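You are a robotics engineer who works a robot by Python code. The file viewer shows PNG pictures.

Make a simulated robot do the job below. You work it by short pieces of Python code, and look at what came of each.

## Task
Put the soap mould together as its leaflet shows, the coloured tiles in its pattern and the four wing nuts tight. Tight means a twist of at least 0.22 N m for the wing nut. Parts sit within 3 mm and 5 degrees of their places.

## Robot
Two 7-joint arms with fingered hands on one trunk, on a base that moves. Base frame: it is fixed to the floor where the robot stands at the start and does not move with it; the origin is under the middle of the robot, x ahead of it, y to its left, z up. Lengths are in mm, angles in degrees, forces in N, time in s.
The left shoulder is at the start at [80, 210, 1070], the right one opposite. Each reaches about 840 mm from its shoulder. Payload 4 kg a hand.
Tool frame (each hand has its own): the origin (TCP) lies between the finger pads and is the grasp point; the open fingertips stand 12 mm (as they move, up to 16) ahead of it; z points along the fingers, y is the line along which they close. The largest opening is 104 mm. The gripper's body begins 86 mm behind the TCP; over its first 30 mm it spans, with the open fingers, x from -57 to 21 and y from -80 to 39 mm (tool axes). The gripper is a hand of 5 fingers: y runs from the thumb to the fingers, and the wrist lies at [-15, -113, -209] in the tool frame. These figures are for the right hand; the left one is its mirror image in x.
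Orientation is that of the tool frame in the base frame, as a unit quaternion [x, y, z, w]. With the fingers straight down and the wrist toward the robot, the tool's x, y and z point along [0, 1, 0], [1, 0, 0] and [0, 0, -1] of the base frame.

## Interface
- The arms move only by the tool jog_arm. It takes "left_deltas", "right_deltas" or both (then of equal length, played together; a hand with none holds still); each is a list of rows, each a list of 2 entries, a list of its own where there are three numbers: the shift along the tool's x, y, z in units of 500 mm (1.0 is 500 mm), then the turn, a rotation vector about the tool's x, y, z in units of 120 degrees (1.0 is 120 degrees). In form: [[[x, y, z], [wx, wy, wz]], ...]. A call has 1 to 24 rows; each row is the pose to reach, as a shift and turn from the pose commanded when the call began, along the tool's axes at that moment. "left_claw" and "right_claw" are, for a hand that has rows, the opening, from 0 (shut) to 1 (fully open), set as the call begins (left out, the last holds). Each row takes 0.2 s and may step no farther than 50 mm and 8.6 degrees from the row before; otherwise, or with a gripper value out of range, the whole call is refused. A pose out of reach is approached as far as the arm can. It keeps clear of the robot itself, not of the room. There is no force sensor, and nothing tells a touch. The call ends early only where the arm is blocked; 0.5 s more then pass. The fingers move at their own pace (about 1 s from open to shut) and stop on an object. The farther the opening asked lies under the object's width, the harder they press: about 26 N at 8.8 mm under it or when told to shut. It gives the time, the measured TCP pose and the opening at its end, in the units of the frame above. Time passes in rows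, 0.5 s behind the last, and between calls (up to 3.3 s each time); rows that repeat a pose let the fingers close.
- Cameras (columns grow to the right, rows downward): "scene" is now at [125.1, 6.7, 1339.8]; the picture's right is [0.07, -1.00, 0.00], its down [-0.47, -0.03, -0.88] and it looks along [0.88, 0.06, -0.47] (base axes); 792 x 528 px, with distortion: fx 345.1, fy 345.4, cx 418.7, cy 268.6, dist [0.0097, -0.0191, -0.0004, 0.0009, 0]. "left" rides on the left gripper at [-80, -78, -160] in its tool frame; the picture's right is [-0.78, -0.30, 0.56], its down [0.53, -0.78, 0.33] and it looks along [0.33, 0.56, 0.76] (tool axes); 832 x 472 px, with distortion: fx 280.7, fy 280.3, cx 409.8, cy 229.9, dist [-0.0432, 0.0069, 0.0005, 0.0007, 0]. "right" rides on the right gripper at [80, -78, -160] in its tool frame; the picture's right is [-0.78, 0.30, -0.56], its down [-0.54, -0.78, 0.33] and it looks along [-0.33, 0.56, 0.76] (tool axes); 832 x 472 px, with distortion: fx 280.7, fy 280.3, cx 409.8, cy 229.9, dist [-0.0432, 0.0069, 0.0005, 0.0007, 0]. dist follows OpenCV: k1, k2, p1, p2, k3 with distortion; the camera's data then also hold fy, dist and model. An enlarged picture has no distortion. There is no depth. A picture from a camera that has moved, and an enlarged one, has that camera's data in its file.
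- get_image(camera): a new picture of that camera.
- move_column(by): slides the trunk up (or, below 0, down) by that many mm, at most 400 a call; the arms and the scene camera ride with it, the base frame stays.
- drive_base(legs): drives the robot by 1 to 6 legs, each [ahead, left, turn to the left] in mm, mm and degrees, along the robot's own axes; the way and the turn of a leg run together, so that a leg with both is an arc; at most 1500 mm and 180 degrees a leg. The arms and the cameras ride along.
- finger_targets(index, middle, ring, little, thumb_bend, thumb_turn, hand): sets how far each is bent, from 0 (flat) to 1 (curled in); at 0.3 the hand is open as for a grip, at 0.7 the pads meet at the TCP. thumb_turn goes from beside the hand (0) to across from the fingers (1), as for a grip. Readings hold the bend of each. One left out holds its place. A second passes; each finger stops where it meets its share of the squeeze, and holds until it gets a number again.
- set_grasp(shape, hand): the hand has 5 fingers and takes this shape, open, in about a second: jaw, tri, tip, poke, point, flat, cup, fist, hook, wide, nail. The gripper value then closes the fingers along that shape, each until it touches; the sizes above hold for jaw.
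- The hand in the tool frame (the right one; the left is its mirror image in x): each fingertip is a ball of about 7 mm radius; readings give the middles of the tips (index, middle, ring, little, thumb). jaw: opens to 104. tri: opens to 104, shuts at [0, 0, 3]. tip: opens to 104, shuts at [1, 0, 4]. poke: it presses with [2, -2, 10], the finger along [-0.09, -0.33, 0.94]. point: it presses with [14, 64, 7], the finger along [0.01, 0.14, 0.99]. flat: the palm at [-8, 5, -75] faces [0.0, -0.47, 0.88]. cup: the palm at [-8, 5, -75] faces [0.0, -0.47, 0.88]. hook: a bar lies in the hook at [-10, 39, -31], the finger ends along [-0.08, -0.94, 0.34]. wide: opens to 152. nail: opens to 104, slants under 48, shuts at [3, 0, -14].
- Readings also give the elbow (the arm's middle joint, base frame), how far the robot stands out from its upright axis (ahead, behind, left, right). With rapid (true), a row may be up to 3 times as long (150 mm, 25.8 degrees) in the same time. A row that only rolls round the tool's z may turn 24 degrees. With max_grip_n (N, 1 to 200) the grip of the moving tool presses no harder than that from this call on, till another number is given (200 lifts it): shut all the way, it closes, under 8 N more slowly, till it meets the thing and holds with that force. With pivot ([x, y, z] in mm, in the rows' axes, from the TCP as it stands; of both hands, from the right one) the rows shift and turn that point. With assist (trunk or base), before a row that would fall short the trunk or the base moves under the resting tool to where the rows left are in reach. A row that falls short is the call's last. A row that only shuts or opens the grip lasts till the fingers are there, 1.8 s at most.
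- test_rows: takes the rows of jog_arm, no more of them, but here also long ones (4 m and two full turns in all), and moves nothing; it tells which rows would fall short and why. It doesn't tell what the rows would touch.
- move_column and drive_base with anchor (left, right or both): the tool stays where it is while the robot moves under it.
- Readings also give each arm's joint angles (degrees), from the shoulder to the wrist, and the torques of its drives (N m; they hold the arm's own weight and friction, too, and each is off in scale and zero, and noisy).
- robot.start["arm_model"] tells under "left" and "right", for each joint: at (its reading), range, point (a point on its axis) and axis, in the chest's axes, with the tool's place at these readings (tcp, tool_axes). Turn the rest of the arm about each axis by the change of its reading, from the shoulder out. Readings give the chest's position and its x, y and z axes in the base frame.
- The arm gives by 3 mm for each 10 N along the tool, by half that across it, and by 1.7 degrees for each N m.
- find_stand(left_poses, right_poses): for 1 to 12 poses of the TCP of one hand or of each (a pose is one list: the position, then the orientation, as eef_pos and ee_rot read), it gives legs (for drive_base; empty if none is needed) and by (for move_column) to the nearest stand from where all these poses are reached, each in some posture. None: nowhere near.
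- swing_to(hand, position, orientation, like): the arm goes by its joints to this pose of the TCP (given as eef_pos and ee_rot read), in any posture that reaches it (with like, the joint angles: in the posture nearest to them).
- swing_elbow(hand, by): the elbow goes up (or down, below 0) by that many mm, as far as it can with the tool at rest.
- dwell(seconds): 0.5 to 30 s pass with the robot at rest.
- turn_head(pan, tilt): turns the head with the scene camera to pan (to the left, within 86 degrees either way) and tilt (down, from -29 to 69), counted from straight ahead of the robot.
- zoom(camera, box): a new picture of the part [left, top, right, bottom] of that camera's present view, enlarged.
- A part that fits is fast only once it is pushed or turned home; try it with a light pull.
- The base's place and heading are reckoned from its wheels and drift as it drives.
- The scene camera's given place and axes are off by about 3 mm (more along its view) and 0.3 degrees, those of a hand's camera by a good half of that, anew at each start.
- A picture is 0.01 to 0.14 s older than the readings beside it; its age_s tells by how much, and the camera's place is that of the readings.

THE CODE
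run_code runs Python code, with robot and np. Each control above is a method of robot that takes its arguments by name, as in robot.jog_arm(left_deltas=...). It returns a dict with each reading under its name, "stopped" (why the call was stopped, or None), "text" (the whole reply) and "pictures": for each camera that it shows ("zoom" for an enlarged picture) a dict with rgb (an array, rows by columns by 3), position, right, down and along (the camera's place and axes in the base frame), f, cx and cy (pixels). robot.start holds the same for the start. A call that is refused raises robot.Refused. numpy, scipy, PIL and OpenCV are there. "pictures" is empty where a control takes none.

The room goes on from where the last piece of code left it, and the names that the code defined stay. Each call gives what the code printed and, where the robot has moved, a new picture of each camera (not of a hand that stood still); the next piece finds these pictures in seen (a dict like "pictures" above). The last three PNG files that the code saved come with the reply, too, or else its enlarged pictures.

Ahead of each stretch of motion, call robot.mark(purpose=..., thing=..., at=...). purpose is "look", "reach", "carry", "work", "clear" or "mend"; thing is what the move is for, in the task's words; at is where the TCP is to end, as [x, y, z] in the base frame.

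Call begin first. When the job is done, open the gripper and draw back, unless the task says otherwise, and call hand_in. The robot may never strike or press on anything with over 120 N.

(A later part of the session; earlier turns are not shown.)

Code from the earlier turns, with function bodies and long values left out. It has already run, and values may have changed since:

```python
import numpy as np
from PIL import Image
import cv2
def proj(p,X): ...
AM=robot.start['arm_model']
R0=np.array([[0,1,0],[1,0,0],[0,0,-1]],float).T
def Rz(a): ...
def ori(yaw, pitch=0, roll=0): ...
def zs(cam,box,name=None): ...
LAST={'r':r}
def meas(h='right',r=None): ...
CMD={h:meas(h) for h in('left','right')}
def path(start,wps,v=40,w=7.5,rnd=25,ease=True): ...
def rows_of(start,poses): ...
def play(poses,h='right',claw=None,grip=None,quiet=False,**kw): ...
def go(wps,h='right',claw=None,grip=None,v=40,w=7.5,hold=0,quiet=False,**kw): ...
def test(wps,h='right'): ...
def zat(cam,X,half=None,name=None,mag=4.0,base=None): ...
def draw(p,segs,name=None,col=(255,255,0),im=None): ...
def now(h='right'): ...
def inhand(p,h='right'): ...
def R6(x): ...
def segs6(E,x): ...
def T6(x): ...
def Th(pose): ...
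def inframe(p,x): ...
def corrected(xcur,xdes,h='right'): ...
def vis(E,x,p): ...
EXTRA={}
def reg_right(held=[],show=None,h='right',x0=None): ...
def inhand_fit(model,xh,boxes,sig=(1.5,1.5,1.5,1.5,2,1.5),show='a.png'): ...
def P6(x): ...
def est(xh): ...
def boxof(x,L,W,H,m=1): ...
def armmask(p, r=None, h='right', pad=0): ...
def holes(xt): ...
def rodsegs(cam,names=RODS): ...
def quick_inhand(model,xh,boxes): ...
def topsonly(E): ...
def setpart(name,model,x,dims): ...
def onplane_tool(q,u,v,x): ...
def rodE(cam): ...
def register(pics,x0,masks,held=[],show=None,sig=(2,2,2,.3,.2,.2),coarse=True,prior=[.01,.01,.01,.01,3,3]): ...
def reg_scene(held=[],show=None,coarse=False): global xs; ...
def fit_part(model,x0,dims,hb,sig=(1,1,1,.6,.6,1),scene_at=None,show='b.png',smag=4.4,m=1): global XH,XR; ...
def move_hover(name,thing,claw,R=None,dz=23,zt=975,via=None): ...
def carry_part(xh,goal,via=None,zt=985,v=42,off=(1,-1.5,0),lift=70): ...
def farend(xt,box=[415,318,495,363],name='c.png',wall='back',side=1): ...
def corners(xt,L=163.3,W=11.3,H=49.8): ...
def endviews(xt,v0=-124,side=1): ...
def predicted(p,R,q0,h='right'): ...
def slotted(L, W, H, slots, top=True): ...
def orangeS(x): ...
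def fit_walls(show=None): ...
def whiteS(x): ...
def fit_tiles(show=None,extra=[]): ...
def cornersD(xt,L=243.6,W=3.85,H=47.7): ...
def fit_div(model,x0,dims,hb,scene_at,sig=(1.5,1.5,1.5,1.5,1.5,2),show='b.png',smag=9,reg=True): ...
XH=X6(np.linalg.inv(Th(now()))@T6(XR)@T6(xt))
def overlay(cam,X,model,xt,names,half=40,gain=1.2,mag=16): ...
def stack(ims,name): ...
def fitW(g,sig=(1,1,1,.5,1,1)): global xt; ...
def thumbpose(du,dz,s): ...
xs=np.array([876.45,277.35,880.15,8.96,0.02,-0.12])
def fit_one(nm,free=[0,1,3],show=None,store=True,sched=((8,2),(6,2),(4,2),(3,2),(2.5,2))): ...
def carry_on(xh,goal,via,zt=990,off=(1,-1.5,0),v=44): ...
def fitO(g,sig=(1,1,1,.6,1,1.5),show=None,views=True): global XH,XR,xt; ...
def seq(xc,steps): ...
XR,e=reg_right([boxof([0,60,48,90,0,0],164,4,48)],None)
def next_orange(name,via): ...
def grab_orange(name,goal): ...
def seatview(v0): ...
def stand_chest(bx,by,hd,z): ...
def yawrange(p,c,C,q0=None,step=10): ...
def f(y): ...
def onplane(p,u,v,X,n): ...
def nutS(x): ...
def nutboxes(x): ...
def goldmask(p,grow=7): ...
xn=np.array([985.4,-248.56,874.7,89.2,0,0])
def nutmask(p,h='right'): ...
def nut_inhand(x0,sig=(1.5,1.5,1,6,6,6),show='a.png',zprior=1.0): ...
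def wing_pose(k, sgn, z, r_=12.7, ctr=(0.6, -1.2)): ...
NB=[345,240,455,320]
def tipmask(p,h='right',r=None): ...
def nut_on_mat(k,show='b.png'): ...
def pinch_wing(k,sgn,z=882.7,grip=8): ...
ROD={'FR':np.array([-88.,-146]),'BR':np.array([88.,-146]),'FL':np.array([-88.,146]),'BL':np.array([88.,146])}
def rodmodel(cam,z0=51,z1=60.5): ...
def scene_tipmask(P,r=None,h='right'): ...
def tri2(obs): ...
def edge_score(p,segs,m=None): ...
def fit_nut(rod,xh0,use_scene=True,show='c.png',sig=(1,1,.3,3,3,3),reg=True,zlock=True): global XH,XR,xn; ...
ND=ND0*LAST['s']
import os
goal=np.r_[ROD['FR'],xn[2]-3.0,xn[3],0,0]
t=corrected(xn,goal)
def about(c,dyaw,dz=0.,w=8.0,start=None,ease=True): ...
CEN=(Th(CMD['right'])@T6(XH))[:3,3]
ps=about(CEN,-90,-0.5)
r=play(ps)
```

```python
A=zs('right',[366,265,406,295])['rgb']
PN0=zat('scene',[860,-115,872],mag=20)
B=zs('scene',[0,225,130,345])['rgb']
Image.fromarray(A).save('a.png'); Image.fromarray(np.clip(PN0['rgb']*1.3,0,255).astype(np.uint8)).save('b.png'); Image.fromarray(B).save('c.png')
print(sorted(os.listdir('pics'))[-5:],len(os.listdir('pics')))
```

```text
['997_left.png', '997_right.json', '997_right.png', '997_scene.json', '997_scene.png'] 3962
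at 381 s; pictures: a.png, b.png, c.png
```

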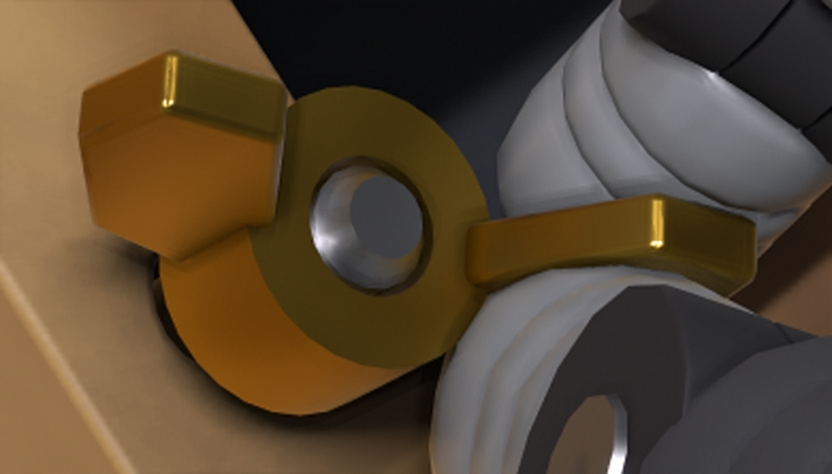

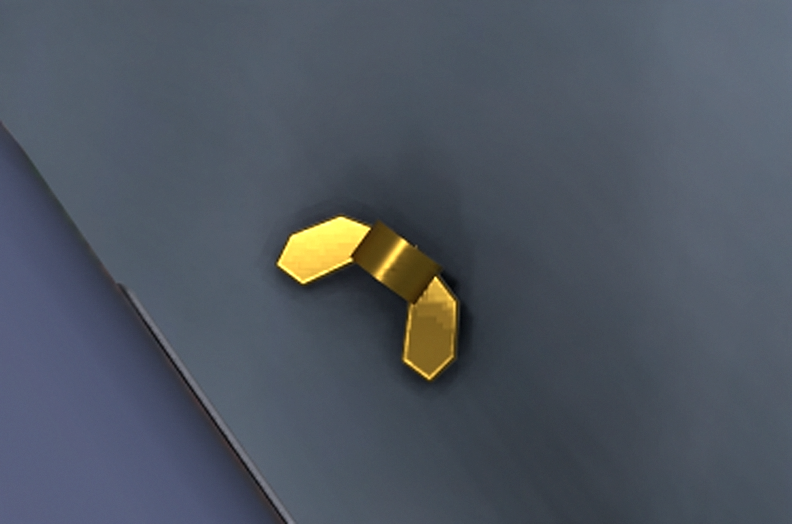

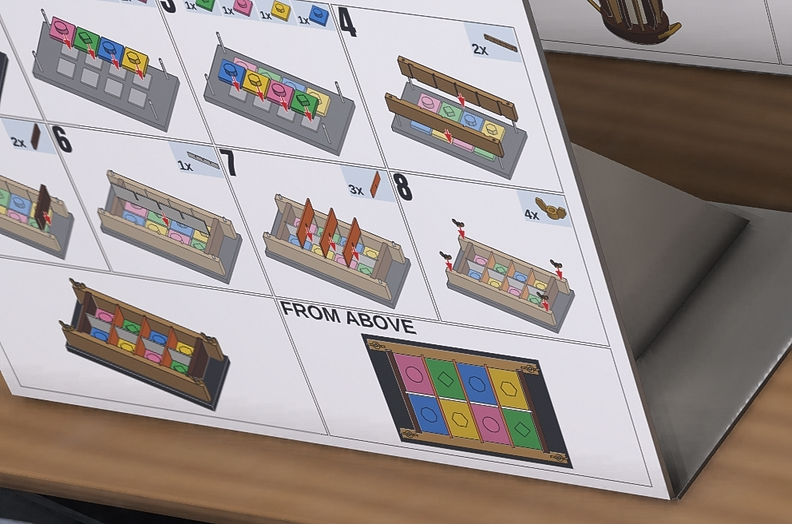

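```python
from scipy.ndimage import map_coordinates,gaussian_filter
from scipy.optimize import minimize
def hubh(rod,yaw,h0,show='a.png',rt=None,P=None,xr=None):
    xr=XR if xr is None else xr
    P=P or zat('right',xr[:3]+R6(xr)@np.r_[ROD[rod],61.],mag=24); q=inframe(P,xr)
    I=np.log(P['rgb'].astype(float)+12); G=[gaussian_filter(I,(1.5,1.5,0),order=o) for o in((0,1,0),(1,0,0))]
    th=np.radians(np.arange(0,360,5)); U=np.c_[np.cos(th),np.sin(th),0*th]
    okw=abs(np.sin(th-np.radians(yaw)))>.35
    def ring(c,r,z,ok=None):
        X=np.r_[c,z]+r*U; a=proj(q,X); b=proj(q,X+.01*np.c_[-U[:,1],U[:,0],0*th]); t=b-a; t/=np.linalg.norm(t,axis=1)[:,None]
        g=np.stack([map_coordinates(G[0][...,k],[a[:,1],a[:,0]],order=1)*-t[:,1]+map_coordinates(G[1][...,k],[a[:,1],a[:,0]],order=1)*t[:,0] for k in range(3)],1)
        s=np.sqrt(np.minimum(np.linalg.norm(g,axis=1),.12)); return (s[ok] if ok is not None else s).mean(),a
    rr=rt or 1.85
    f=lambda x:-(ring(x[:2],ND[0],x[2],okw)[0]+ring(x[:2],ND[2],x[2])[0]+1.0*ring(x[:2],rr if rt else x[3],62)[0])
    rng=np.random.default_rng(0); X=np.r_[ROD[rod],h0,rr]+rng.normal(size=(1500,4))*[.7,.7,1.0,.08]; sc=np.array([f(x) for x in X])
    res=[minimize(f,X[i],method='Nelder-Mead',options=dict(xatol=.005,fatol=1e-5,initial_simplex=np.vstack([X[i],X[i]+np.diag([.15,.15,.2,.05])]))) for i in np.argsort(sc)[:14]]
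    b=min(res,key=lambda s:s.fun); x=b.x; im=np.clip(P['rgb']*1.3,0,255).astype(np.uint8).copy()
    for r_,z,col in((ND[0],x[2],(255,0,0)),(ND[2],x[2],(255,0,0)),(rr if rt else x[3],62,(0,255,0))):
        for a in ring(x[:2],r_,z)[1]: cv2.circle(im,(int(round(a[0])),int(round(a[1]))),1,col,-1)
    if show: Image.fromarray(im).save(show)
    print('hub top',x.round(2),round(-b.fun,3)); return x
_=hubh('FR',136.6,61.2)
```

```text
hub top [ -87.03 -146.67   60.75    1.98] 0.889
at 381 s; pictures: a.png
```

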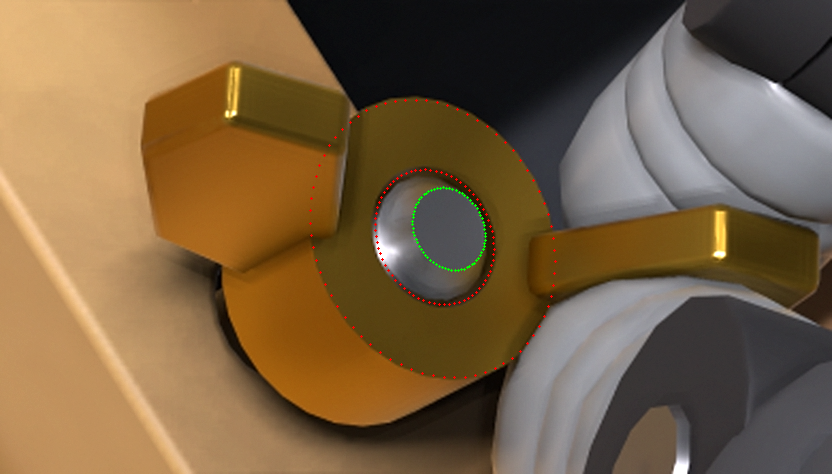

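```python
import json,glob,re
fs=sorted(glob.glob('pics/*.json'),key=lambda s:int(re.match(r'pics/(\d+)',s).group(1)))
for f in fs[-32:]:
    d=json.load(open(f)); print(f,{k:(np.round(v,1).tolist() if k in('position','f') else v) for k,v in d.items() if k in('position','f','age_s','time')})
```

```text
pics/1917_right.json {'position': [821.0, 1.0, 1098.0], 'f': 280.7, 'age_s': 0.033}
pics/1919_right.json {'position': [820.5, -0.1, 1095.0], 'f': 280.7, 'age_s': 0.047}
pics/1920_zoom.json {'position': [820.5, -0.1, 1095.0], 'f': 522.6, 'age_s': 0.047}
pics/1921_zoom.json {'position': [820.5, -0.1, 1095.0], 'f': 518.6, 'age_s': 0.047}
pics/1922_zoom.json {'position': [471.9, -23.7, 1603.9], 'f': 1613.4, 'age_s': 0.041}
pics/1923_right.json {'position': [820.5, -0.1, 1095.0], 'f': 280.7, 'age_s': 0.047}
pics/1924_zoom.json {'position': [820.5, -0.1, 1095.0], 'f': 1647.4, 'age_s': 0.047}
pics/1925_scene.json {'position': [471.9, -23.7, 1603.9], 'f': 345.1, 'age_s': 0.041}
pics/1926_zoom.json {'position': [471.9, -23.7, 1603.9], 'f': 4655.4, 'age_s': 0.041}
pics/1927_right.json {'position': [820.5, -0.1, 1095.0], 'f': 280.7, 'age_s': 0.047}
pics/1928_right.json {'position': [820.5, -0.1, 1095.0], 'f': 280.7, 'age_s': 0.047}
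pics/1928_scene.json {'position': [471.9, -23.7, 1603.9], 'f': 345.1, 'age_s': 0.041}
pics/1928_left.json {'position': [482.7, 405.9, 1277.7], 'f': 280.7, 'age_s': 0.035}
pics/1929_right.json {'position': [820.5, -0.1, 1095.0], 'f': 280.7, 'age_s': 0.047}
pics/1932_right.json {'position': [697.1, 108.5, 1095.0], 'f': 280.7, 'age_s': 0.036}
pics/1933_zoom.json {'position': [697.1, 108.5, 1095.0], 'f': 522.6, 'age_s': 0.036}
pics/1934_zoom.json {'position': [697.1, 108.5, 1095.0], 'f': 518.6, 'age_s': 0.036}
pics/1935_zoom.json {'position': [471.0, -23.6, 1603.9], 'f': 1613.4, 'age_s': 0.029}
pics/1936_right.json {'position': [697.1, 108.5, 1095.0], 'f': 280.7, 'age_s': 0.036}
pics/1937_zoom.json {'position': [697.1, 108.5, 1095.0], 'f': 1647.4, 'age_s': 0.036}
pics/1938_scene.json {'position': [471.0, -23.6, 1603.9], 'f': 345.1, 'age_s': 0.029}
pics/1939_zoom.json {'position': [471.0, -23.6, 1603.9], 'f': 4655.4, 'age_s': 0.029}
pics/1940_right.json {'position': [697.1, 108.5, 1095.0], 'f': 280.7, 'age_s': 0.036}
pics/1941_left.json {'position': [482.4, 406.5, 1277.4], 'f': 280.7, 'age_s': 0.024}
pics/1941_scene.json {'position': [471.0, -23.6, 1603.9], 'f': 345.1, 'age_s': 0.029}
pics/1941_right.json {'position': [697.1, 108.5, 1095.0], 'f': 280.7, 'age_s': 0.036}
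pics/1942_zoom.json {'position': [697.1, 108.5, 1095.0], 'f': 4060.5, 'age_s': 0.036}
pics/1943_scene.json {'position': [471.0, -23.6, 1603.9], 'f': 345.1, 'age_s': 0.029}
pics/1944_zoom.json {'position': [471.0, -23.6, 1603.9], 'f': 4655.4, 'age_s': 0.029}
pics/1945_zoom.json {'position': [471.0, -23.6, 1603.9], 'f': 1450.3, 'age_s': 0.029}
pics/1946_right.json {'position': [697.1, 108.5, 1095.0], 'f': 280.7, 'age_s': 0.036}
pics/1947_zoom.json {'position': [697.1, 108.5, 1095.0], 'f': 4060.5, 'age_s': 0.036}
at 381 s; pictures: none, as the robot has not moved
```

```python
def ld(n):
    d=json.load(open(f'pics/{n}_zoom.json')); d['rgb']=np.array(Image.open(f'pics/{n}_zoom.png').convert('RGB')); return d
_=hubh('FR',-141.5,61.2,P=ld(1924),xr=np.array([878.03,273.,878.62,8.15,.02,.09]),rt=2.0,show='a.png')
_=hubh('FR',136.6,61.2,P=ld(1937),rt=2.0,show='b.png')
```

```text
hub top [ -87.85 -145.34   60.81    2.  ] 1.039
hub top [ -87.01 -146.73   60.51    2.07] 0.961
at 381 s; pictures: a.png, b.png
```

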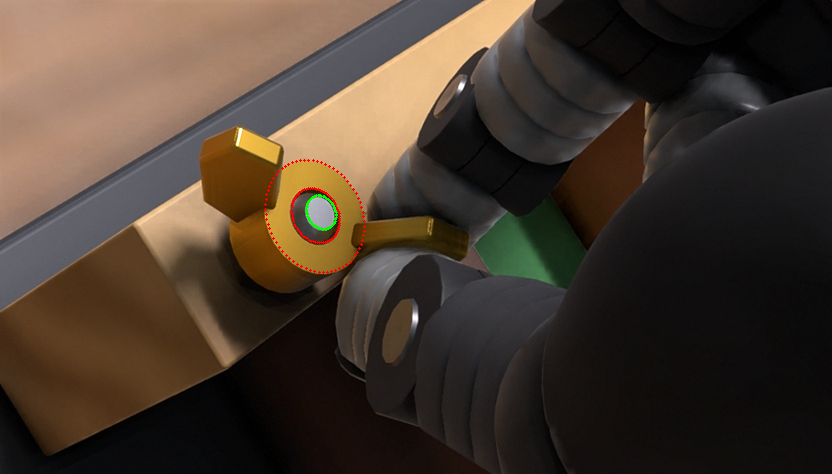

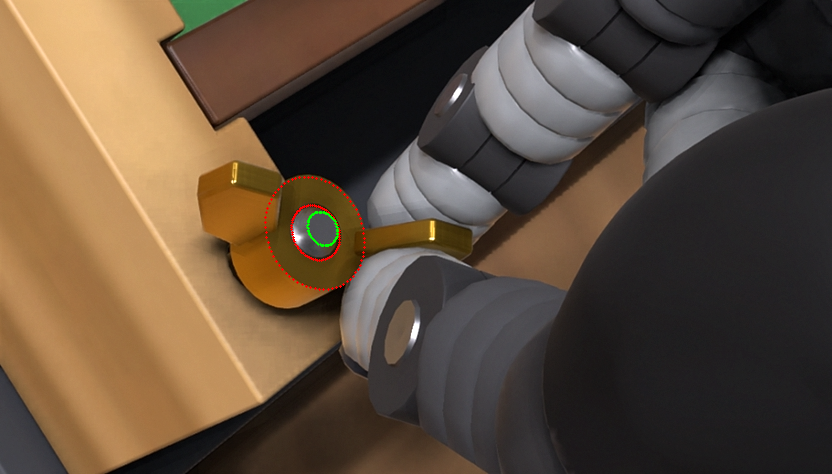

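```python
XH1=XH.copy()
CEN=(Th(now())@T6(XH))[:3,3]; print(CEN,(Th(CMD['right'])@T6(XH))[:3,3])
CEN=np.array([812.1,115.0,940.])
ps=about(CEN,-170,-1.2)
# bring the nut-in-hand point onto the axis during the first rows
off=CEN-(Th(CMD['right'])@T6(np.r_[-3.6,13.7,-4.6,0,0,0]))[:3,3]; off[2]=0; print(off)
y0=np.degrees(np.arctan2(CMD['right'][1][1,1],CMD['right'][1][0,1]))
ps=[(p+min(1,(i+1)/5)*(R@CMD['right'][1].T)@off,R) for i,(p,R) in enumerate(ps)]
print(len(ps),robot.test_rows(right_deltas=rows_of(CMD['right'],ps))['text'])
```

```text
[811.55 115.16 941.58] [811.71 113.29 940.76]
[-0.46  0.65  0.  ]
23 every row is in reach
right fingertips at the last pose, as now bent (base frame): [[796.0, 117.0, 940.0], [799.0, 134.0, 1002.0], [788.0, 147.0, 1008.0], [781.0, 157.0, 1014.0], [803.0, 127.0, 941.0]]
at 381 s; pictures: scene
```

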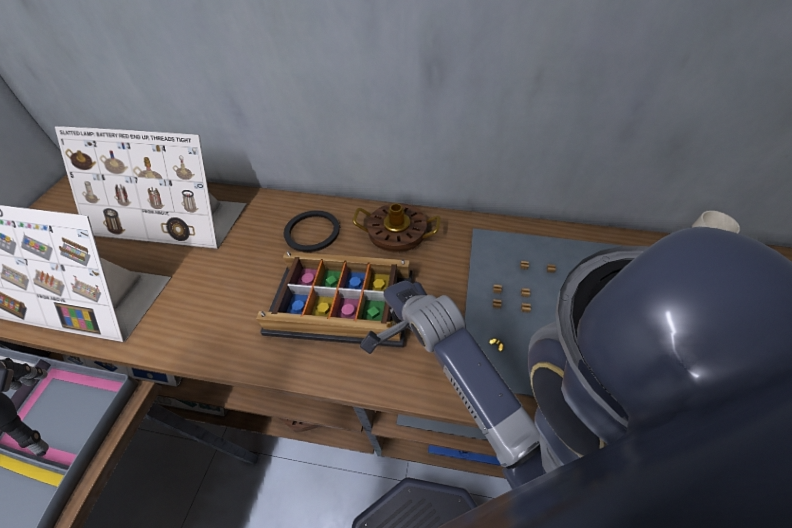

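```python
ps=about(CEN,-135,-1.5); ps=[(p+min(1,(i+1)/5)*(R@CMD['right'][1].T)@off,R) for i,(p,R) in enumerate(ps)]
robot.mark(purpose='work',thing='first wing nut',at=ps[-1][0].round(1).tolist())
r=play(ps)
print(r['right_joint torques'],r['right_fingertips'],r['right_eef_pos'],CMD['right'][0])
_=fit_nut('FR',XH,use_scene=False,sig=(1.5,1,.5,6,3,3))
_=hubh('FR',xn[3],60.3,rt=2.0)
```

```text
right t=385.2 cam-tcp [797.83 113.3  945.29] yaw -95.3 errcam [-0.41  0.02  1.32] errmeas [-0.84  1.13  0.33] rot [-0.52 -0.32  0.11] grip 0.0 q [-43, 46, 66, 59, -73, -116, 130] tq [0.08, 11.59, -2.47, 3.48, -0.34, 0.03, 0.05] 
[0.08, 11.59, -2.47, 3.48, -0.34, 0.03, 0.05] [[0.4, 6.2, 4.1], [-9.0, -1.9, -59.2], [-25.1, -4.3, -64.7], [-36.7, -6.4, -71.1], [-0.5, -7.2, 2.7]] [797.4, 114.4, 944.3] [798.24 113.27 943.97]
R [877.58 272.29 880.82   8.4    0.95  -0.44] (0.04, 0.42, 856)
nut [ -87.44 -145.19   63.34   -2.86   -0.39   -0.41] 0.22 0.49 62 base [ -87.39 -145.24   55.37] in hand [ -3.32  13.96  -3.75 100.61   7.73  -2.47]
hub top [ -89.17 -146.71   60.67    2.03] 0.847
at 385 s; pictures: scene, right, c.png, a.png
```

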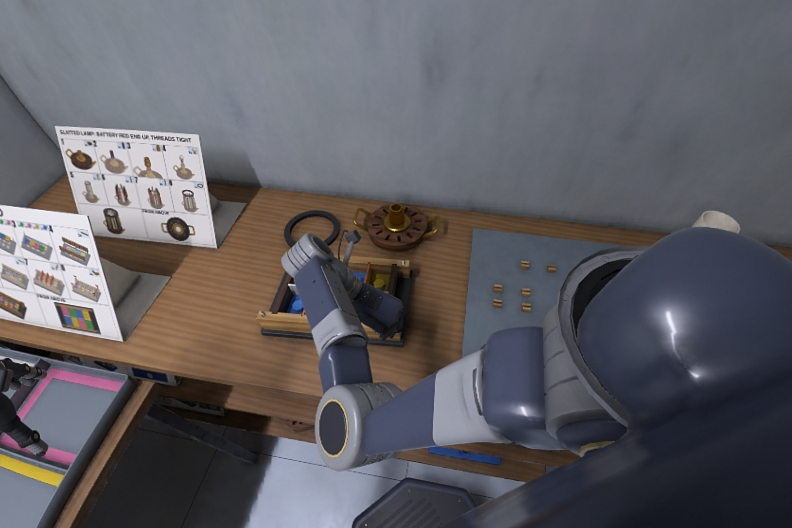

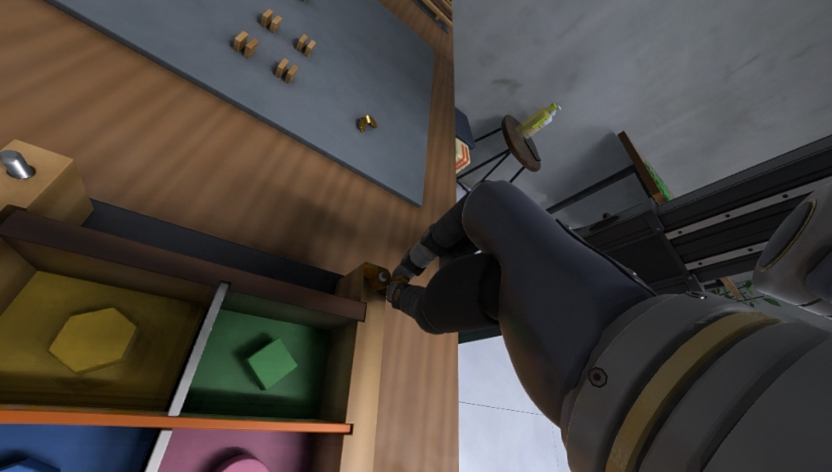

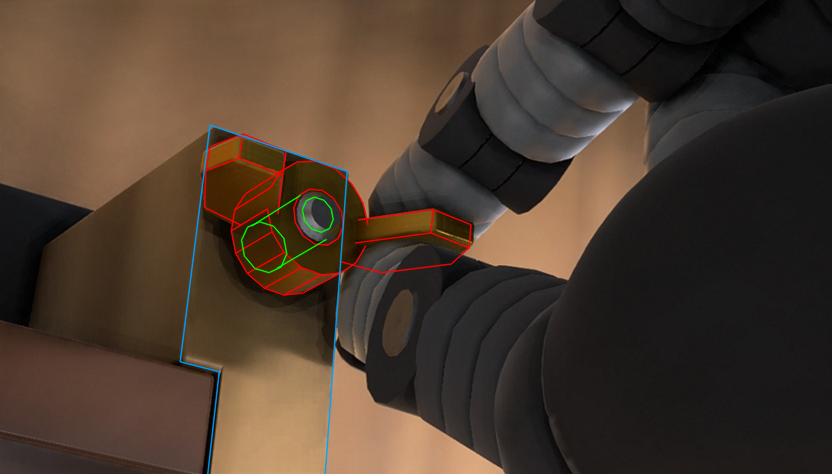

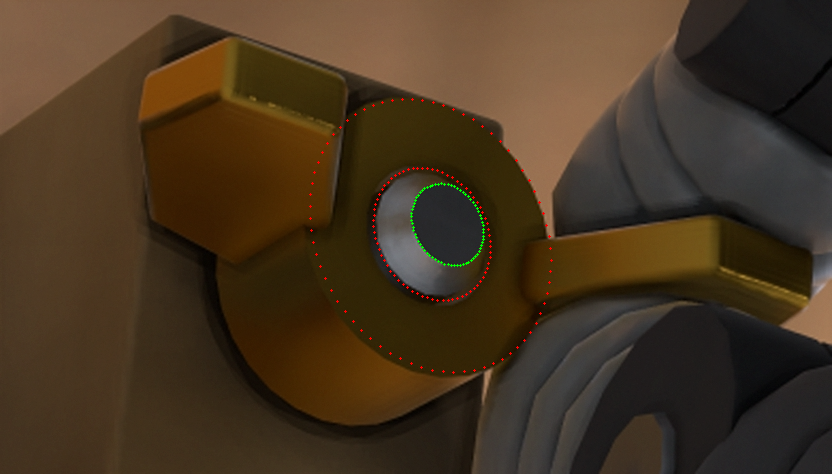

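```python
p,R=CMD['right']; t=p+[0,0,4.0]
robot.mark(purpose='work',thing='first wing nut',at=t.round(1).tolist())
r=go([(t,R,2.0)])
print(r['right_joint torques'],r['right_fingertips'],r['right_eef_pos'],CMD['right'][0])
_=fit_nut('FR',XH,use_scene=False,sig=(1,1,.8,3,3,3))
_=hubh('FR',xn[3],61.3,rt=2.0)
```

```text
right t=385.9 cam-tcp [796.99 112.34 947.59] yaw -95.2 errcam [-1.24 -0.94 -0.38] errmeas [-0.64  0.33 -1.87] rot [-0.23 -0.03  0.12] grip 0.0 q [-45, 47, 69, 60, -76, -114, 129] tq [-0.44, 13.88, -3.47, 4.32, -1.11, -0.5, 0.12] 
[-0.44, 13.88, -3.47, 4.32, -1.11, -0.5, 0.12] [[0.4, 6.2, 4.1], [-9.0, -1.9, -59.2], [-25.1, -4.3, -64.7], [-36.7, -6.4, -71.1], [0.7, -6.8, 3.2]] [797.6, 113.6, 946.1] [798.24 113.27 947.97]
R [876.89 271.31 881.93   8.35   0.99  -0.39] (0.03, 0.39, 816)
nut [ -87.01 -144.89   64.02   -3.77   -0.75   -0.43] 0.23 0.35 54 base [ -86.96 -145.     56.05] in hand [-3.74 14.41 -4.16 99.62  7.13 -2.56]
hub top [ -89.16 -146.76   60.65    2.06] 0.847
at 386 s; pictures: scene, c.png, a.png
```

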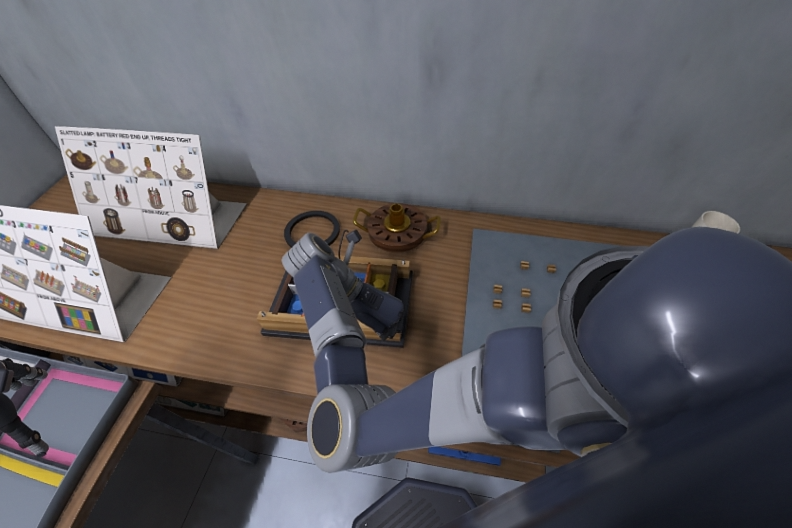

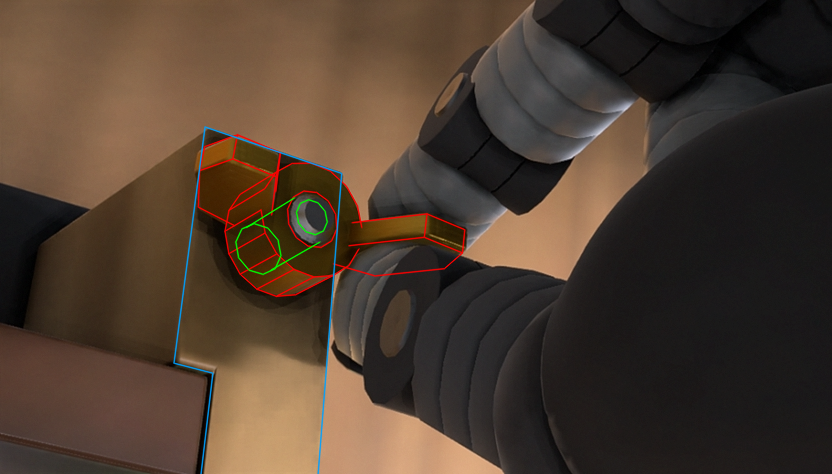

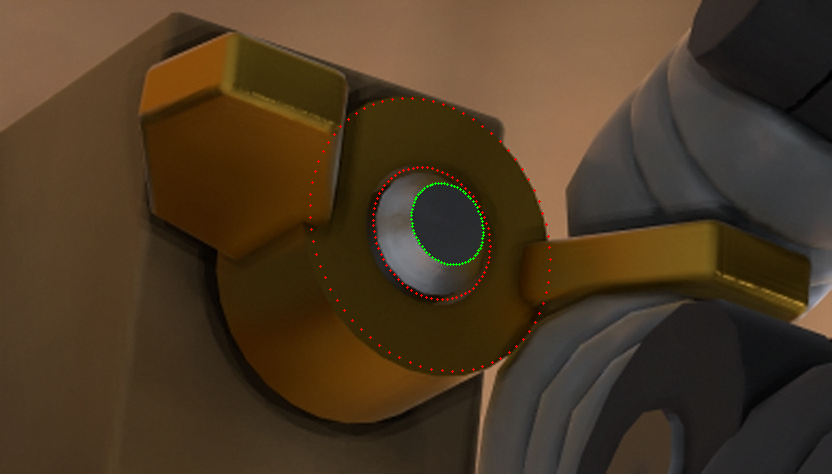

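```python
def tipsov(P,name=None,g=2.2,rad=7):
    q=inhand(P); im=(np.clip((P['rgb']/255.)**.7*g*.7,0,1)*255).astype(np.uint8).copy(); r=LAST['r']
    for i in(0,4):
        X=R0@np.array(r['right_fingertips'][i]); c=proj(q,X)[0]; cv2.circle(im,(int(c[0]),int(c[1])),int(rad*q['f']/((X-q['position'])@q['along'])),(255,0,0),1)
        for s in(7,12):
            c2=proj(q,X+[0,0,-s])[0]; cv2.circle(im,(int(c2[0]),int(c2[1])),3,(0,255,0),-1)
    if name: Image.fromarray(im).save(name)
    return im
_=tipsov(zs('right',NB),'a.png')
_=tipsov(ld(1937),'b.png',g=1.5)
print(AM['right']['range'])
```

```text
[[-107.0, 107.0], [-66.0, 124.0], [-147.0, 147.0], [2.0, 147.0], [-164.0, 164.0], [-115.0, 115.0], [-172.0, 172.0]]
at 386 s; pictures: a.png, b.png
```

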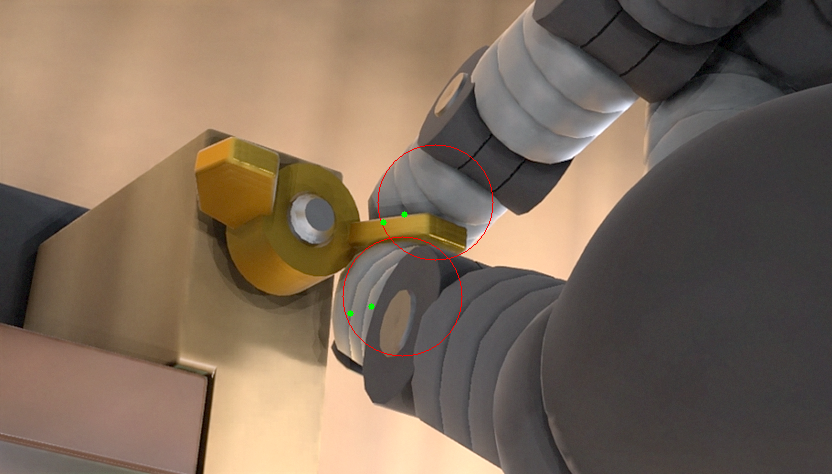

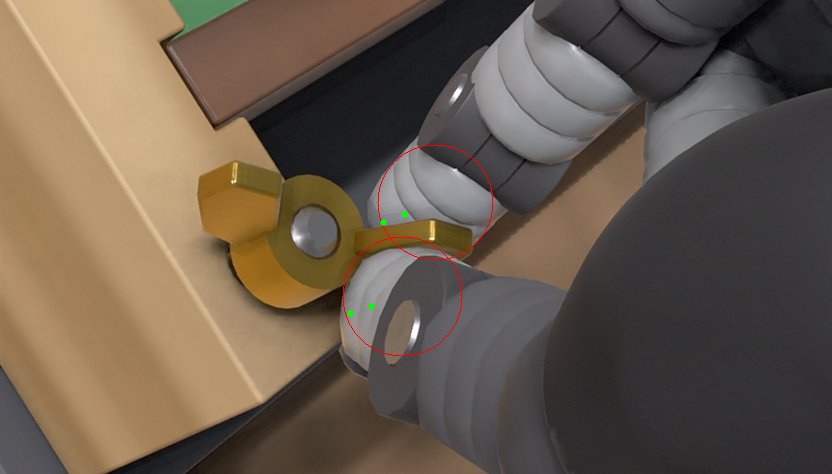

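```python
CFR=np.array([812.0,115.0])   # rod axis in the command frame
def finger_pose(c,a,rho,zc,R,tip):
    return np.r_[c+rho*np.array([np.cos(np.radians(a)),np.sin(np.radians(a))]),zc]-R@np.array(tip),R
Rs=ori(100,-4); tipg=[3.5,33,6]
wing=-3.3+8.5
ph,_=finger_pose(CFR,wing-100,15.3,878.8+65+24,Rs,tipg)
p,R=CMD['right']; top=p+[0,0,26]
mid=((top+ph)/2+[0,0,6],ori(0,0))
wps=[(top,R,14),mid,(ph,Rs)]
test(wps)
robot.mark(purpose='reach',thing='first wing nut',at=ph.round(1).tolist())
r=go(wps,claw=0.5,w=8.3)
print(r['right_fingertips'],r['right_grip_width'])
XR,e=reg_right([]); print(XR,e)
im=tipsov(zs('right',[300,190,480,330]),'b.png',g=1.5)
_=hubh('FR',-3.3,60.7,rt=2.0)
```

```text
right hand would fall short: row 14, 15 (row 14: joint 7 at its end (1 is at the shoulder); short by 2.0 mm and 99.0 degrees; another posture of the arm reaches the last pose; with assist the robot looks for a place from which the rows are in reach)
right fingertips at the last pose, as now bent (base frame): [[817.0, 74.0, 971.0], [828.0, 73.0, 1034.0], [844.0, 74.0, 1041.0], [856.0, 74.0, 1047.0], [820.0, 62.0, 973.0]]
right t=392.3 cam-tcp [819.14  69.05 976.8 ] yaw 99.9 errcam [-0.67  0.69  0.71] errmeas [-0.31  1.35 -0.49] rot [ 0.18  0.17 -0.09] grip 51.8 q [-90, -50, 77, 104, 68, -62, -37] tq [-0.18, -6.9, 4.38, 4.36, 0.32, 0.48, -0.02] 
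[[0.1, 33.0, 4.8], [-8.9, -4.2, -47.9], [-24.7, -6.3, -55.0], [-37.1, -8.2, -62.1], [-0.2, -34.6, 2.3]] 51.8
[878.16 272.19 879.16   8.44  -0.02  -0.03] (0.12, 0.23, 226)
hub top [ -87.43 -145.78   60.46    2.04] 0.985
at 392 s; pictures: scene, right, b.png, a.png
```

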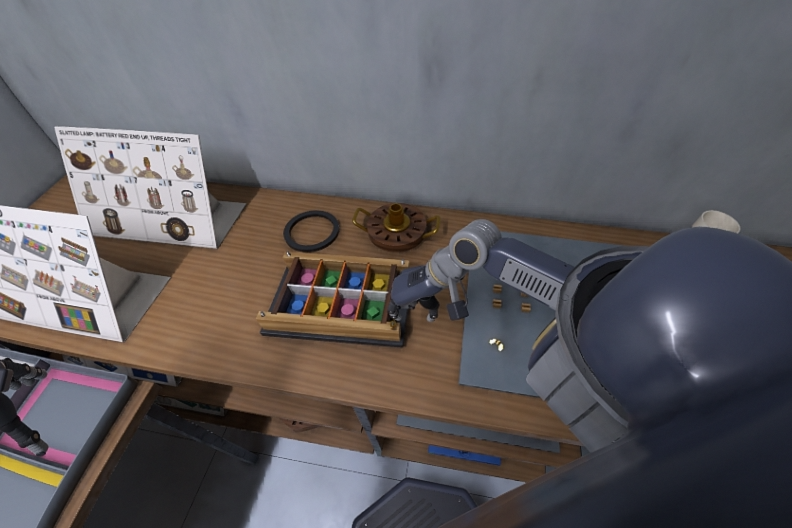

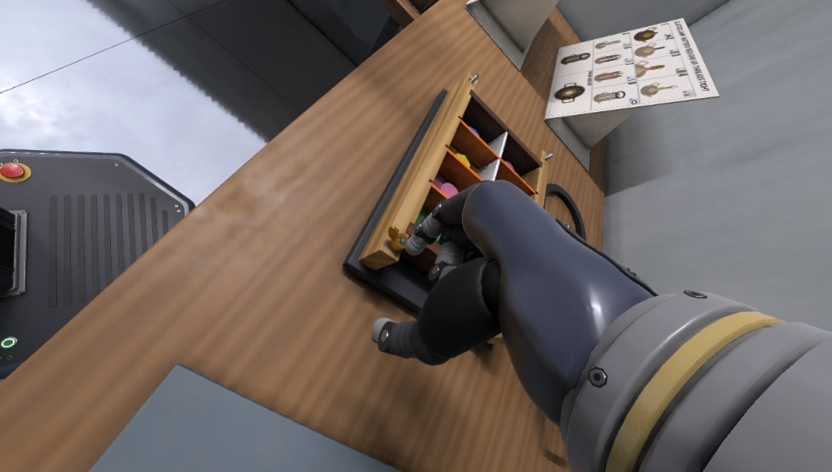

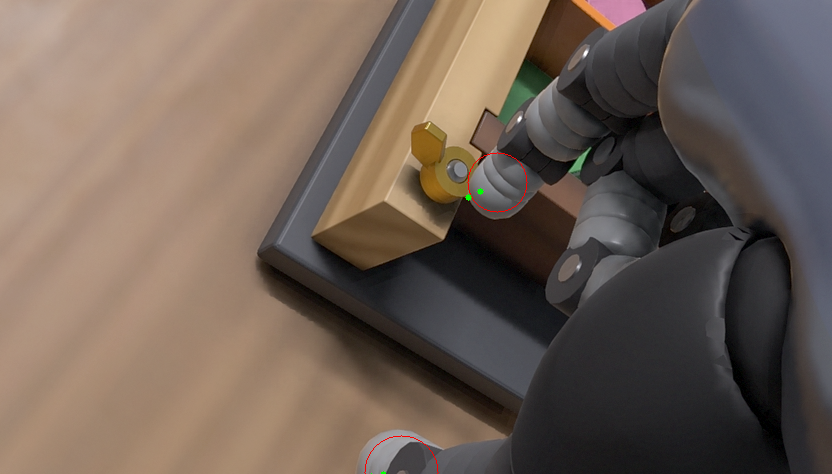

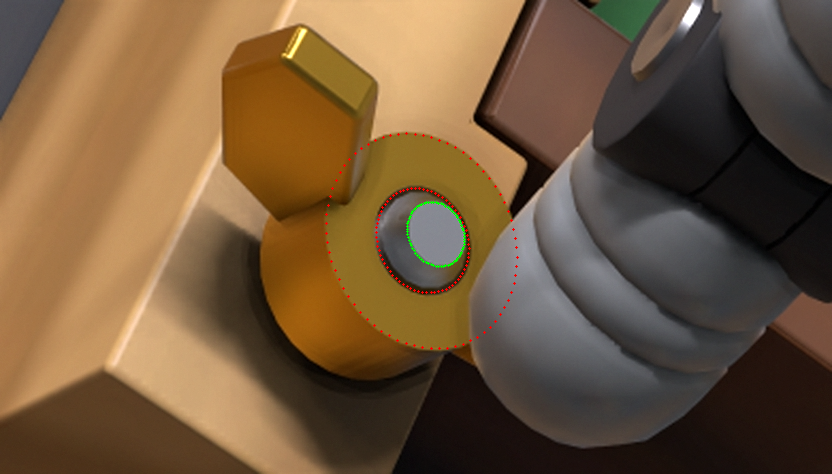

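```python
print(LAST['r']['right_elbow'])
CFR=np.array([812.6,114.0]); tip=LAST['r']['right_fingertips'][0]
def stir(c,a0,a1,zc,R,tip,rho=15.3,step=24.):
    n=int(np.ceil(abs(a1-a0)/step-.1)); st=np.r_[.5,np.ones(max(n-1,0)),.5]; t=np.cumsum(st)/st.sum()
    return [finger_pose(c,a0+(a1-a0)*s,rho,zc,R,tip) for s in t]
a0=wing-100; zc=942.2
p0=finger_pose(CFR,a0,15.3,zc,Rs,tip)
ps=path(CMD['right'],[(p0[0]+[0,0,12],Rs,12),(p0[0],Rs,8)],ease=False)+stir(CFR,a0,wing-180+36-360,zc,Rs,tip)
print(len(ps),robot.test_rows(right_deltas=rows_of(CMD['right'],ps))['text'])
robot.mark(purpose='work',thing='first wing nut',at=ps[-1][0].round(1).tolist())
r=play(ps); AF=wing-180+36-360
print(r['right_fingertips'])
XR,e=reg_right([]); print(XR,e)
im=tipsov(zs('right',[300,190,480,330]),'b.png',g=1.5)
_=hubh('FR',-3.3,59.7,rt=2.0)
```

```text
[752.8, -311.3, 1178.7]
21 every row is in reach
right fingertips at the last pose, as now bent (base frame): [[801.0, 105.0, 942.0], [815.0, 73.0, 997.0], [831.0, 74.0, 1004.0], [843.0, 75.0, 1011.0], [812.0, 39.0, 948.0]]
right t=397.0 cam-tcp [806.28  72.86 949.42] yaw 99.6 errcam [-0.57  1.01  0.13] errmeas [ 1.36 -1.25 -1.39] rot [ 0.22  0.11 -0.43] grip 48.5 q [-88, -46, 73, 103, 63, -59, -37] tq [-1.44, -4.12, 3.13, 4.99, 0.7, 0.48, 0.0] 
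[[1.1, 29.7, 4.5], [-8.9, -4.2, -47.9], [-24.7, -6.3, -55.0], [-37.1, -8.2, -62.1], [-0.2, -34.6, 2.3]]
[876.73 273.4  879.01   8.49  -0.21   0.19] (0.08, 0.2, 168)
hub top [ -87.14 -145.75   59.58    1.94] 0.592
at 397 s; pictures: scene, right, b.png, a.png
```

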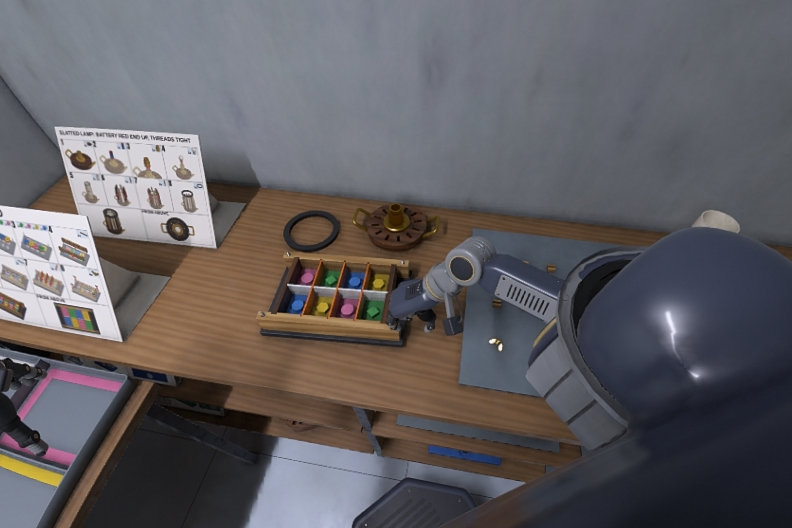

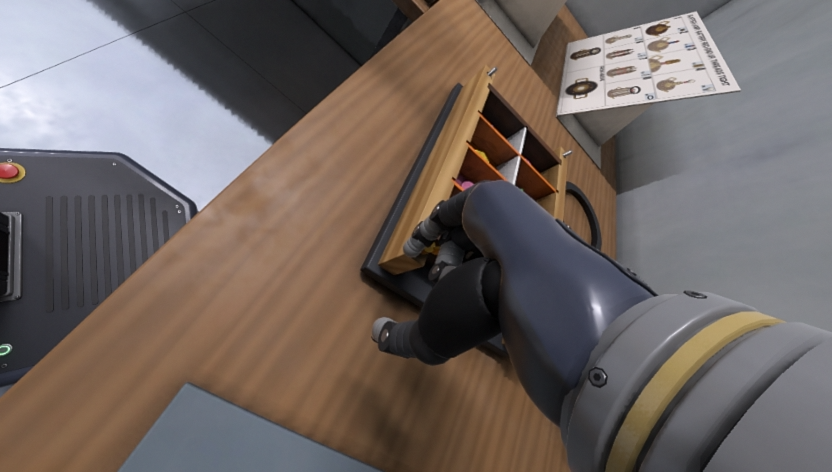

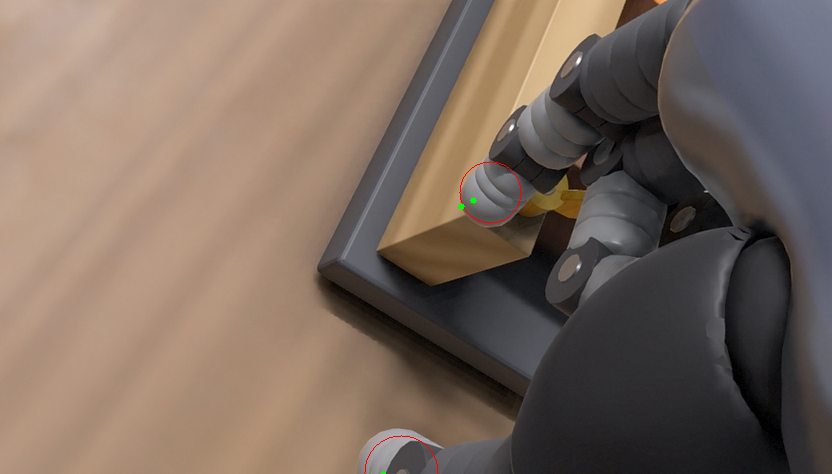

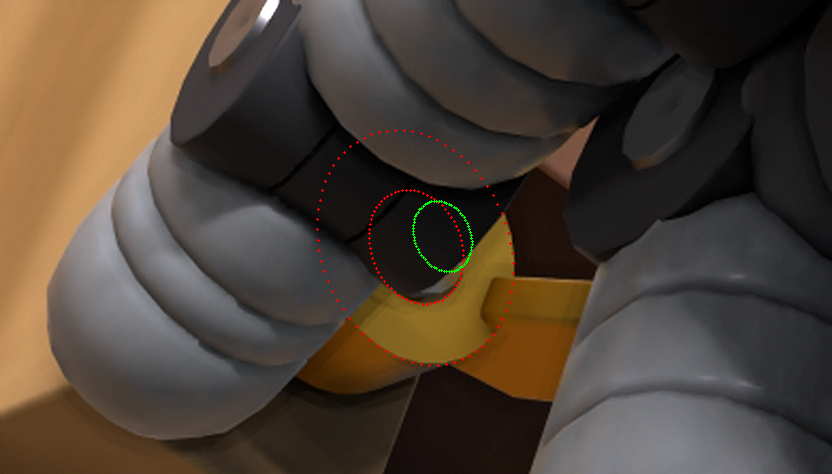

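```python
print(xs); _,e2=reg_scene([]); print(xs,e2)
P=zat('scene',xs[:3]+R6(xs)@np.r_[ROD['FR'],62.],mag=20); q=inframe(P,xs)
P2=zat('right',XR[:3]+R6(XR)@np.r_[ROD['FR'],61.],mag=10); q2=inframe(P2,XR)
ims=[]
for p in(q2,q):
    im=(np.clip((p['rgb']/255.)**.8*1.3,0,1)*255).astype(np.uint8); x=np.r_[ROD['FR'],61.5,-3.3+20,0,0]; En=nutS(x)
    ims.append(draw(p,segs6(En,x)[vis(En,x,p)>0],col=(255,0,0),im=im))
stack(ims,'c.png')
print(LAST['r']['text'])
```

```text
[876.7  277.22 880.37   8.93   0.02  -0.5 ]
[876.78 277.2  880.41   8.94   0.02  -0.5 ] (0.0, 0.32, 945)
time: 397.0
left_eef_pos: [470.7, 515.5, 1118.6]
left_ee_rot: [0.348, 0.938, -0.001, -0.001]
left_grip_width: 103.6
left_shape: jaw
left_bend: [0.3, 0.3, 0.3, 0.3, 0.3, 0.97]
left_fingertips: [[-6.3, 58.2, 3.2], [10.9, 58.5, 4.0], [27.7, 60.5, 0.5], [42.5, 57.0, -18.7], [0.5, -59.0, 1.2]]
left_joint angles: [63.6, 45.6, -58.2, 105.5, 37.7, -87.4, 12.6]
left_joint torques: [-0.5, 8.28, 2.14, 2.59, -0.11, 0.87, 0.13]
left_elbow: [174.7, 313.4, 1154.0]
right_eef_pos: [808.2, 70.6, 947.9]
right_ee_rot: [-0.083, 0.996, -0.032, 0.002]
right_grip_width: 48.5
right_shape: tip
right_bend: [0.52, 0.93, 0.95, 0.96, 0.51, 1.0]
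right_fingertips: [[1.1, 29.7, 4.5], [-8.9, -4.2, -47.9], [-24.7, -6.3, -55.0], [-37.1, -8.2, -62.1], [-0.2, -34.6, 2.3]]
right_joint angles: [-87.5, -46.3, 72.9, 103.1, 63.2, -59.3, -37.3]
right_joint torques: [-1.44, -4.12, 3.13, 4.99, 0.7, 0.48, 0.0]
right_elbow: [737.1, -307.0, 1166.4]
right joints allow a turn about the tool's z of: [270.0, -40.0]
trunk travel left (down, up): [-745.0, 95.0]
robot x, y, heading: [377.3, -69.3, 49.3]
stands out: [579.0, 270.0, 473.0, 504.0]
chest position: [380.0, -66.6, 1369.2]
chest axes: [[0.6524, 0.7579, -0.0013], [-0.7579, 0.6524, 0.0002], [0.001, 0.0008, 1.0]]
head pan, tilt: [-35.1, 52.1]
at 397 s; pictures: c.png
```

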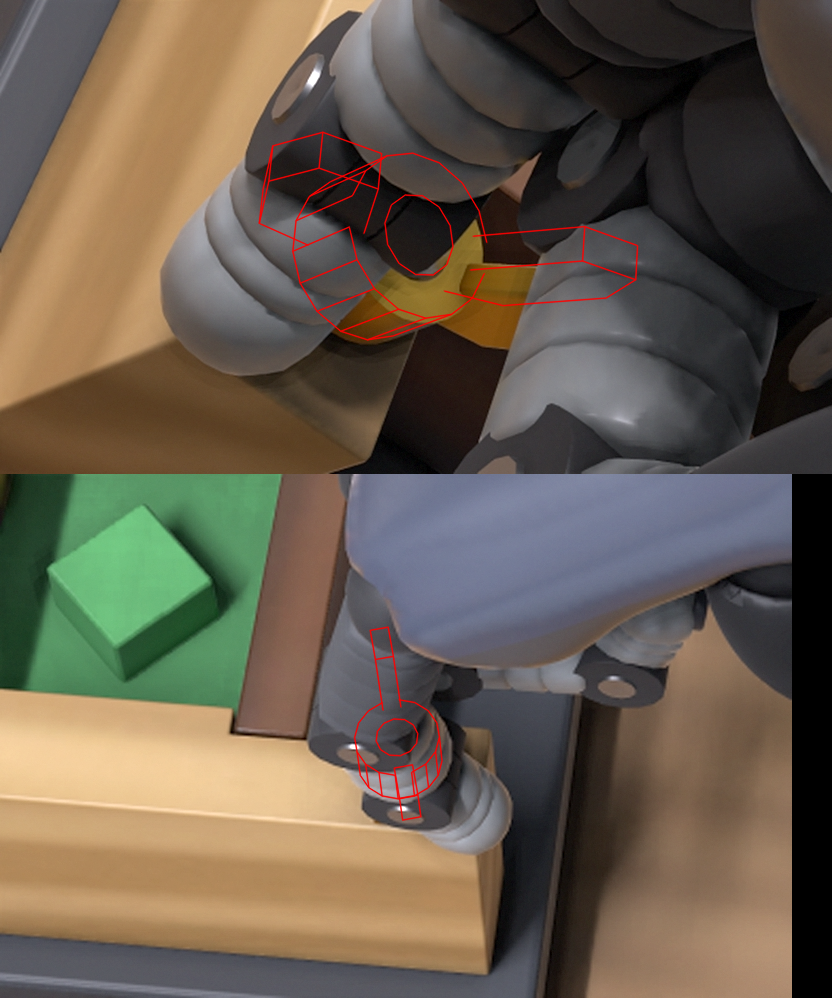

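```python
fs=sorted(glob.glob('pics/*_zoom.json'),key=lambda s:int(re.match(r'pics/(\d+)',s).group(1)))
for f in fs[-14:]:
    d=json.load(open(f)); print(f,np.round(d['position'],1),round(d['f']))
AX=np.array([-88.1,-146.45])
def rim(P,xr,arcs,zz=np.arange(57,65,.05),name=None,c=AX):
    q=inframe(P,xr); I=np.log(P['rgb'].astype(float)+12); G=[gaussian_filter(I,(1.5,1.5,0),order=o) for o in((0,1,0),(1,0,0))]
    th=np.radians(np.concatenate([np.arange(a,b,3) for a,b in arcs])); U=np.c_[np.cos(th),np.sin(th),0*th]; out=[]
    for z in zz:
        X=np.r_[c,z]+ND[0]*U; a=proj(q,X); b=proj(q,X+.01*np.c_[-U[:,1],U[:,0],0*th]); t=b-a; t/=np.linalg.norm(t,axis=1)[:,None]
        g=np.stack([map_coordinates(G[0][...,k],[a[:,1],a[:,0]],order=1)*-t[:,1]+map_coordinates(G[1][...,k],[a[:,1],a[:,0]],order=1)*t[:,0] for k in range(3)],1)
        out.append(np.sqrt(np.minimum(np.linalg.norm(g,axis=1),.15)).mean())
    z=zz[int(np.argmax(out))]; im=np.clip(P['rgb']*1.3,0,255).astype(np.uint8).copy()
    for zq in(z,z-ND[1]):
        for a in proj(q,np.r_[c,zq]+ND[0]*U): cv2.circle(im,(int(round(a[0])),int(round(a[1]))),1,(255,0,0),-1)
    for a in proj(q,np.r_[c,63.5]+2*np.c_[np.cos(np.arange(0,6.3,.15)),np.sin(np.arange(0,6.3,.15)),np.zeros(42)]): cv2.circle(im,(int(round(a[0])),int(round(a[1]))),1,(0,255,0),-1)
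    im=draw(q,segs6(EXTRA['front'],np.zeros(6)),col=(0,160,255),im=im)
    if name: Image.fromarray(im).save(name)
    return round(z,2),round(max(out),3)
P3=zat('right',XR[:3]+R6(XR)@np.r_[ROD['FR'],59.],mag=20)
print(rim(P3,XR,[(-100,-25),(15,45)],name='a.png'))
```

```text
pics/1966_zoom.json [ 887.2  201.5 1095.9] 1647
pics/1969_zoom.json [ 887.2  201.5 1095.9] 4060
pics/1971_zoom.json [ 887.2  201.5 1095.9] 1647
pics/1976_zoom.json [ 752.3  -10.9 1141.8] 523
pics/1977_zoom.json [ 752.3  -10.9 1141.8] 519
pics/1978_zoom.json [ 752.3  -10.9 1141.8] 938
pics/1980_zoom.json [ 752.3  -10.9 1141.8] 4060
pics/1985_zoom.json [ 738.8   -6.7 1114.3] 523
pics/1986_zoom.json [ 738.9   -6.6 1114.3] 519
pics/1987_zoom.json [ 738.9   -6.6 1114.3] 938
pics/1989_zoom.json [ 738.9   -6.6 1114.3] 4060
pics/1991_zoom.json [ 471.9  -24.9 1603.6] 1613
pics/1993_zoom.json [ 471.9  -24.9 1603.6] 4655
pics/1995_zoom.json [ 738.9   -6.6 1114.3] 2802
(np.float64(60.95), np.float64(0.309))
at 397 s; pictures: a.png
```

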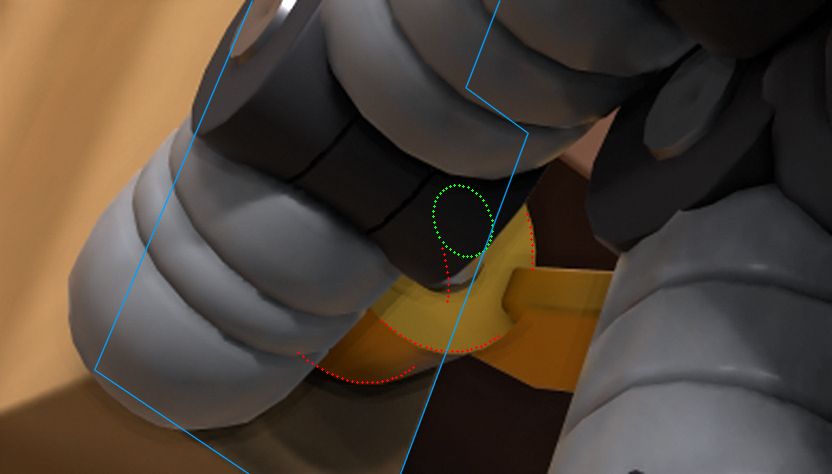

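```python
print(rim(ld(1980),np.array([878.16,272.19,879.16,8.44,-.02,-.03]),[(-150,-60),(40,150)],name='b.png'))
print(rim(ld(1969),np.array([876.89,271.31,881.93,8.35,.99,-.39]),[(30,150),(-150,-30)],name='c.png'))
print(rim(ld(1947),np.array([877.78,273.15,878.78,8.47,0,-.1]),[(166,286),(-14,106)]))
print(rim(ld(1924),np.array([878.03,273.,878.62,8.15,.02,.09]),[(-111,9),(69,189)]))
```

```text
(np.float64(61.7), np.float64(0.357))
(np.float64(61.7), np.float64(0.214))
(np.float64(62.1), np.float64(0.324))
(np.float64(61.95), np.float64(0.366))
at 397 s; pictures: b.png, c.png
```

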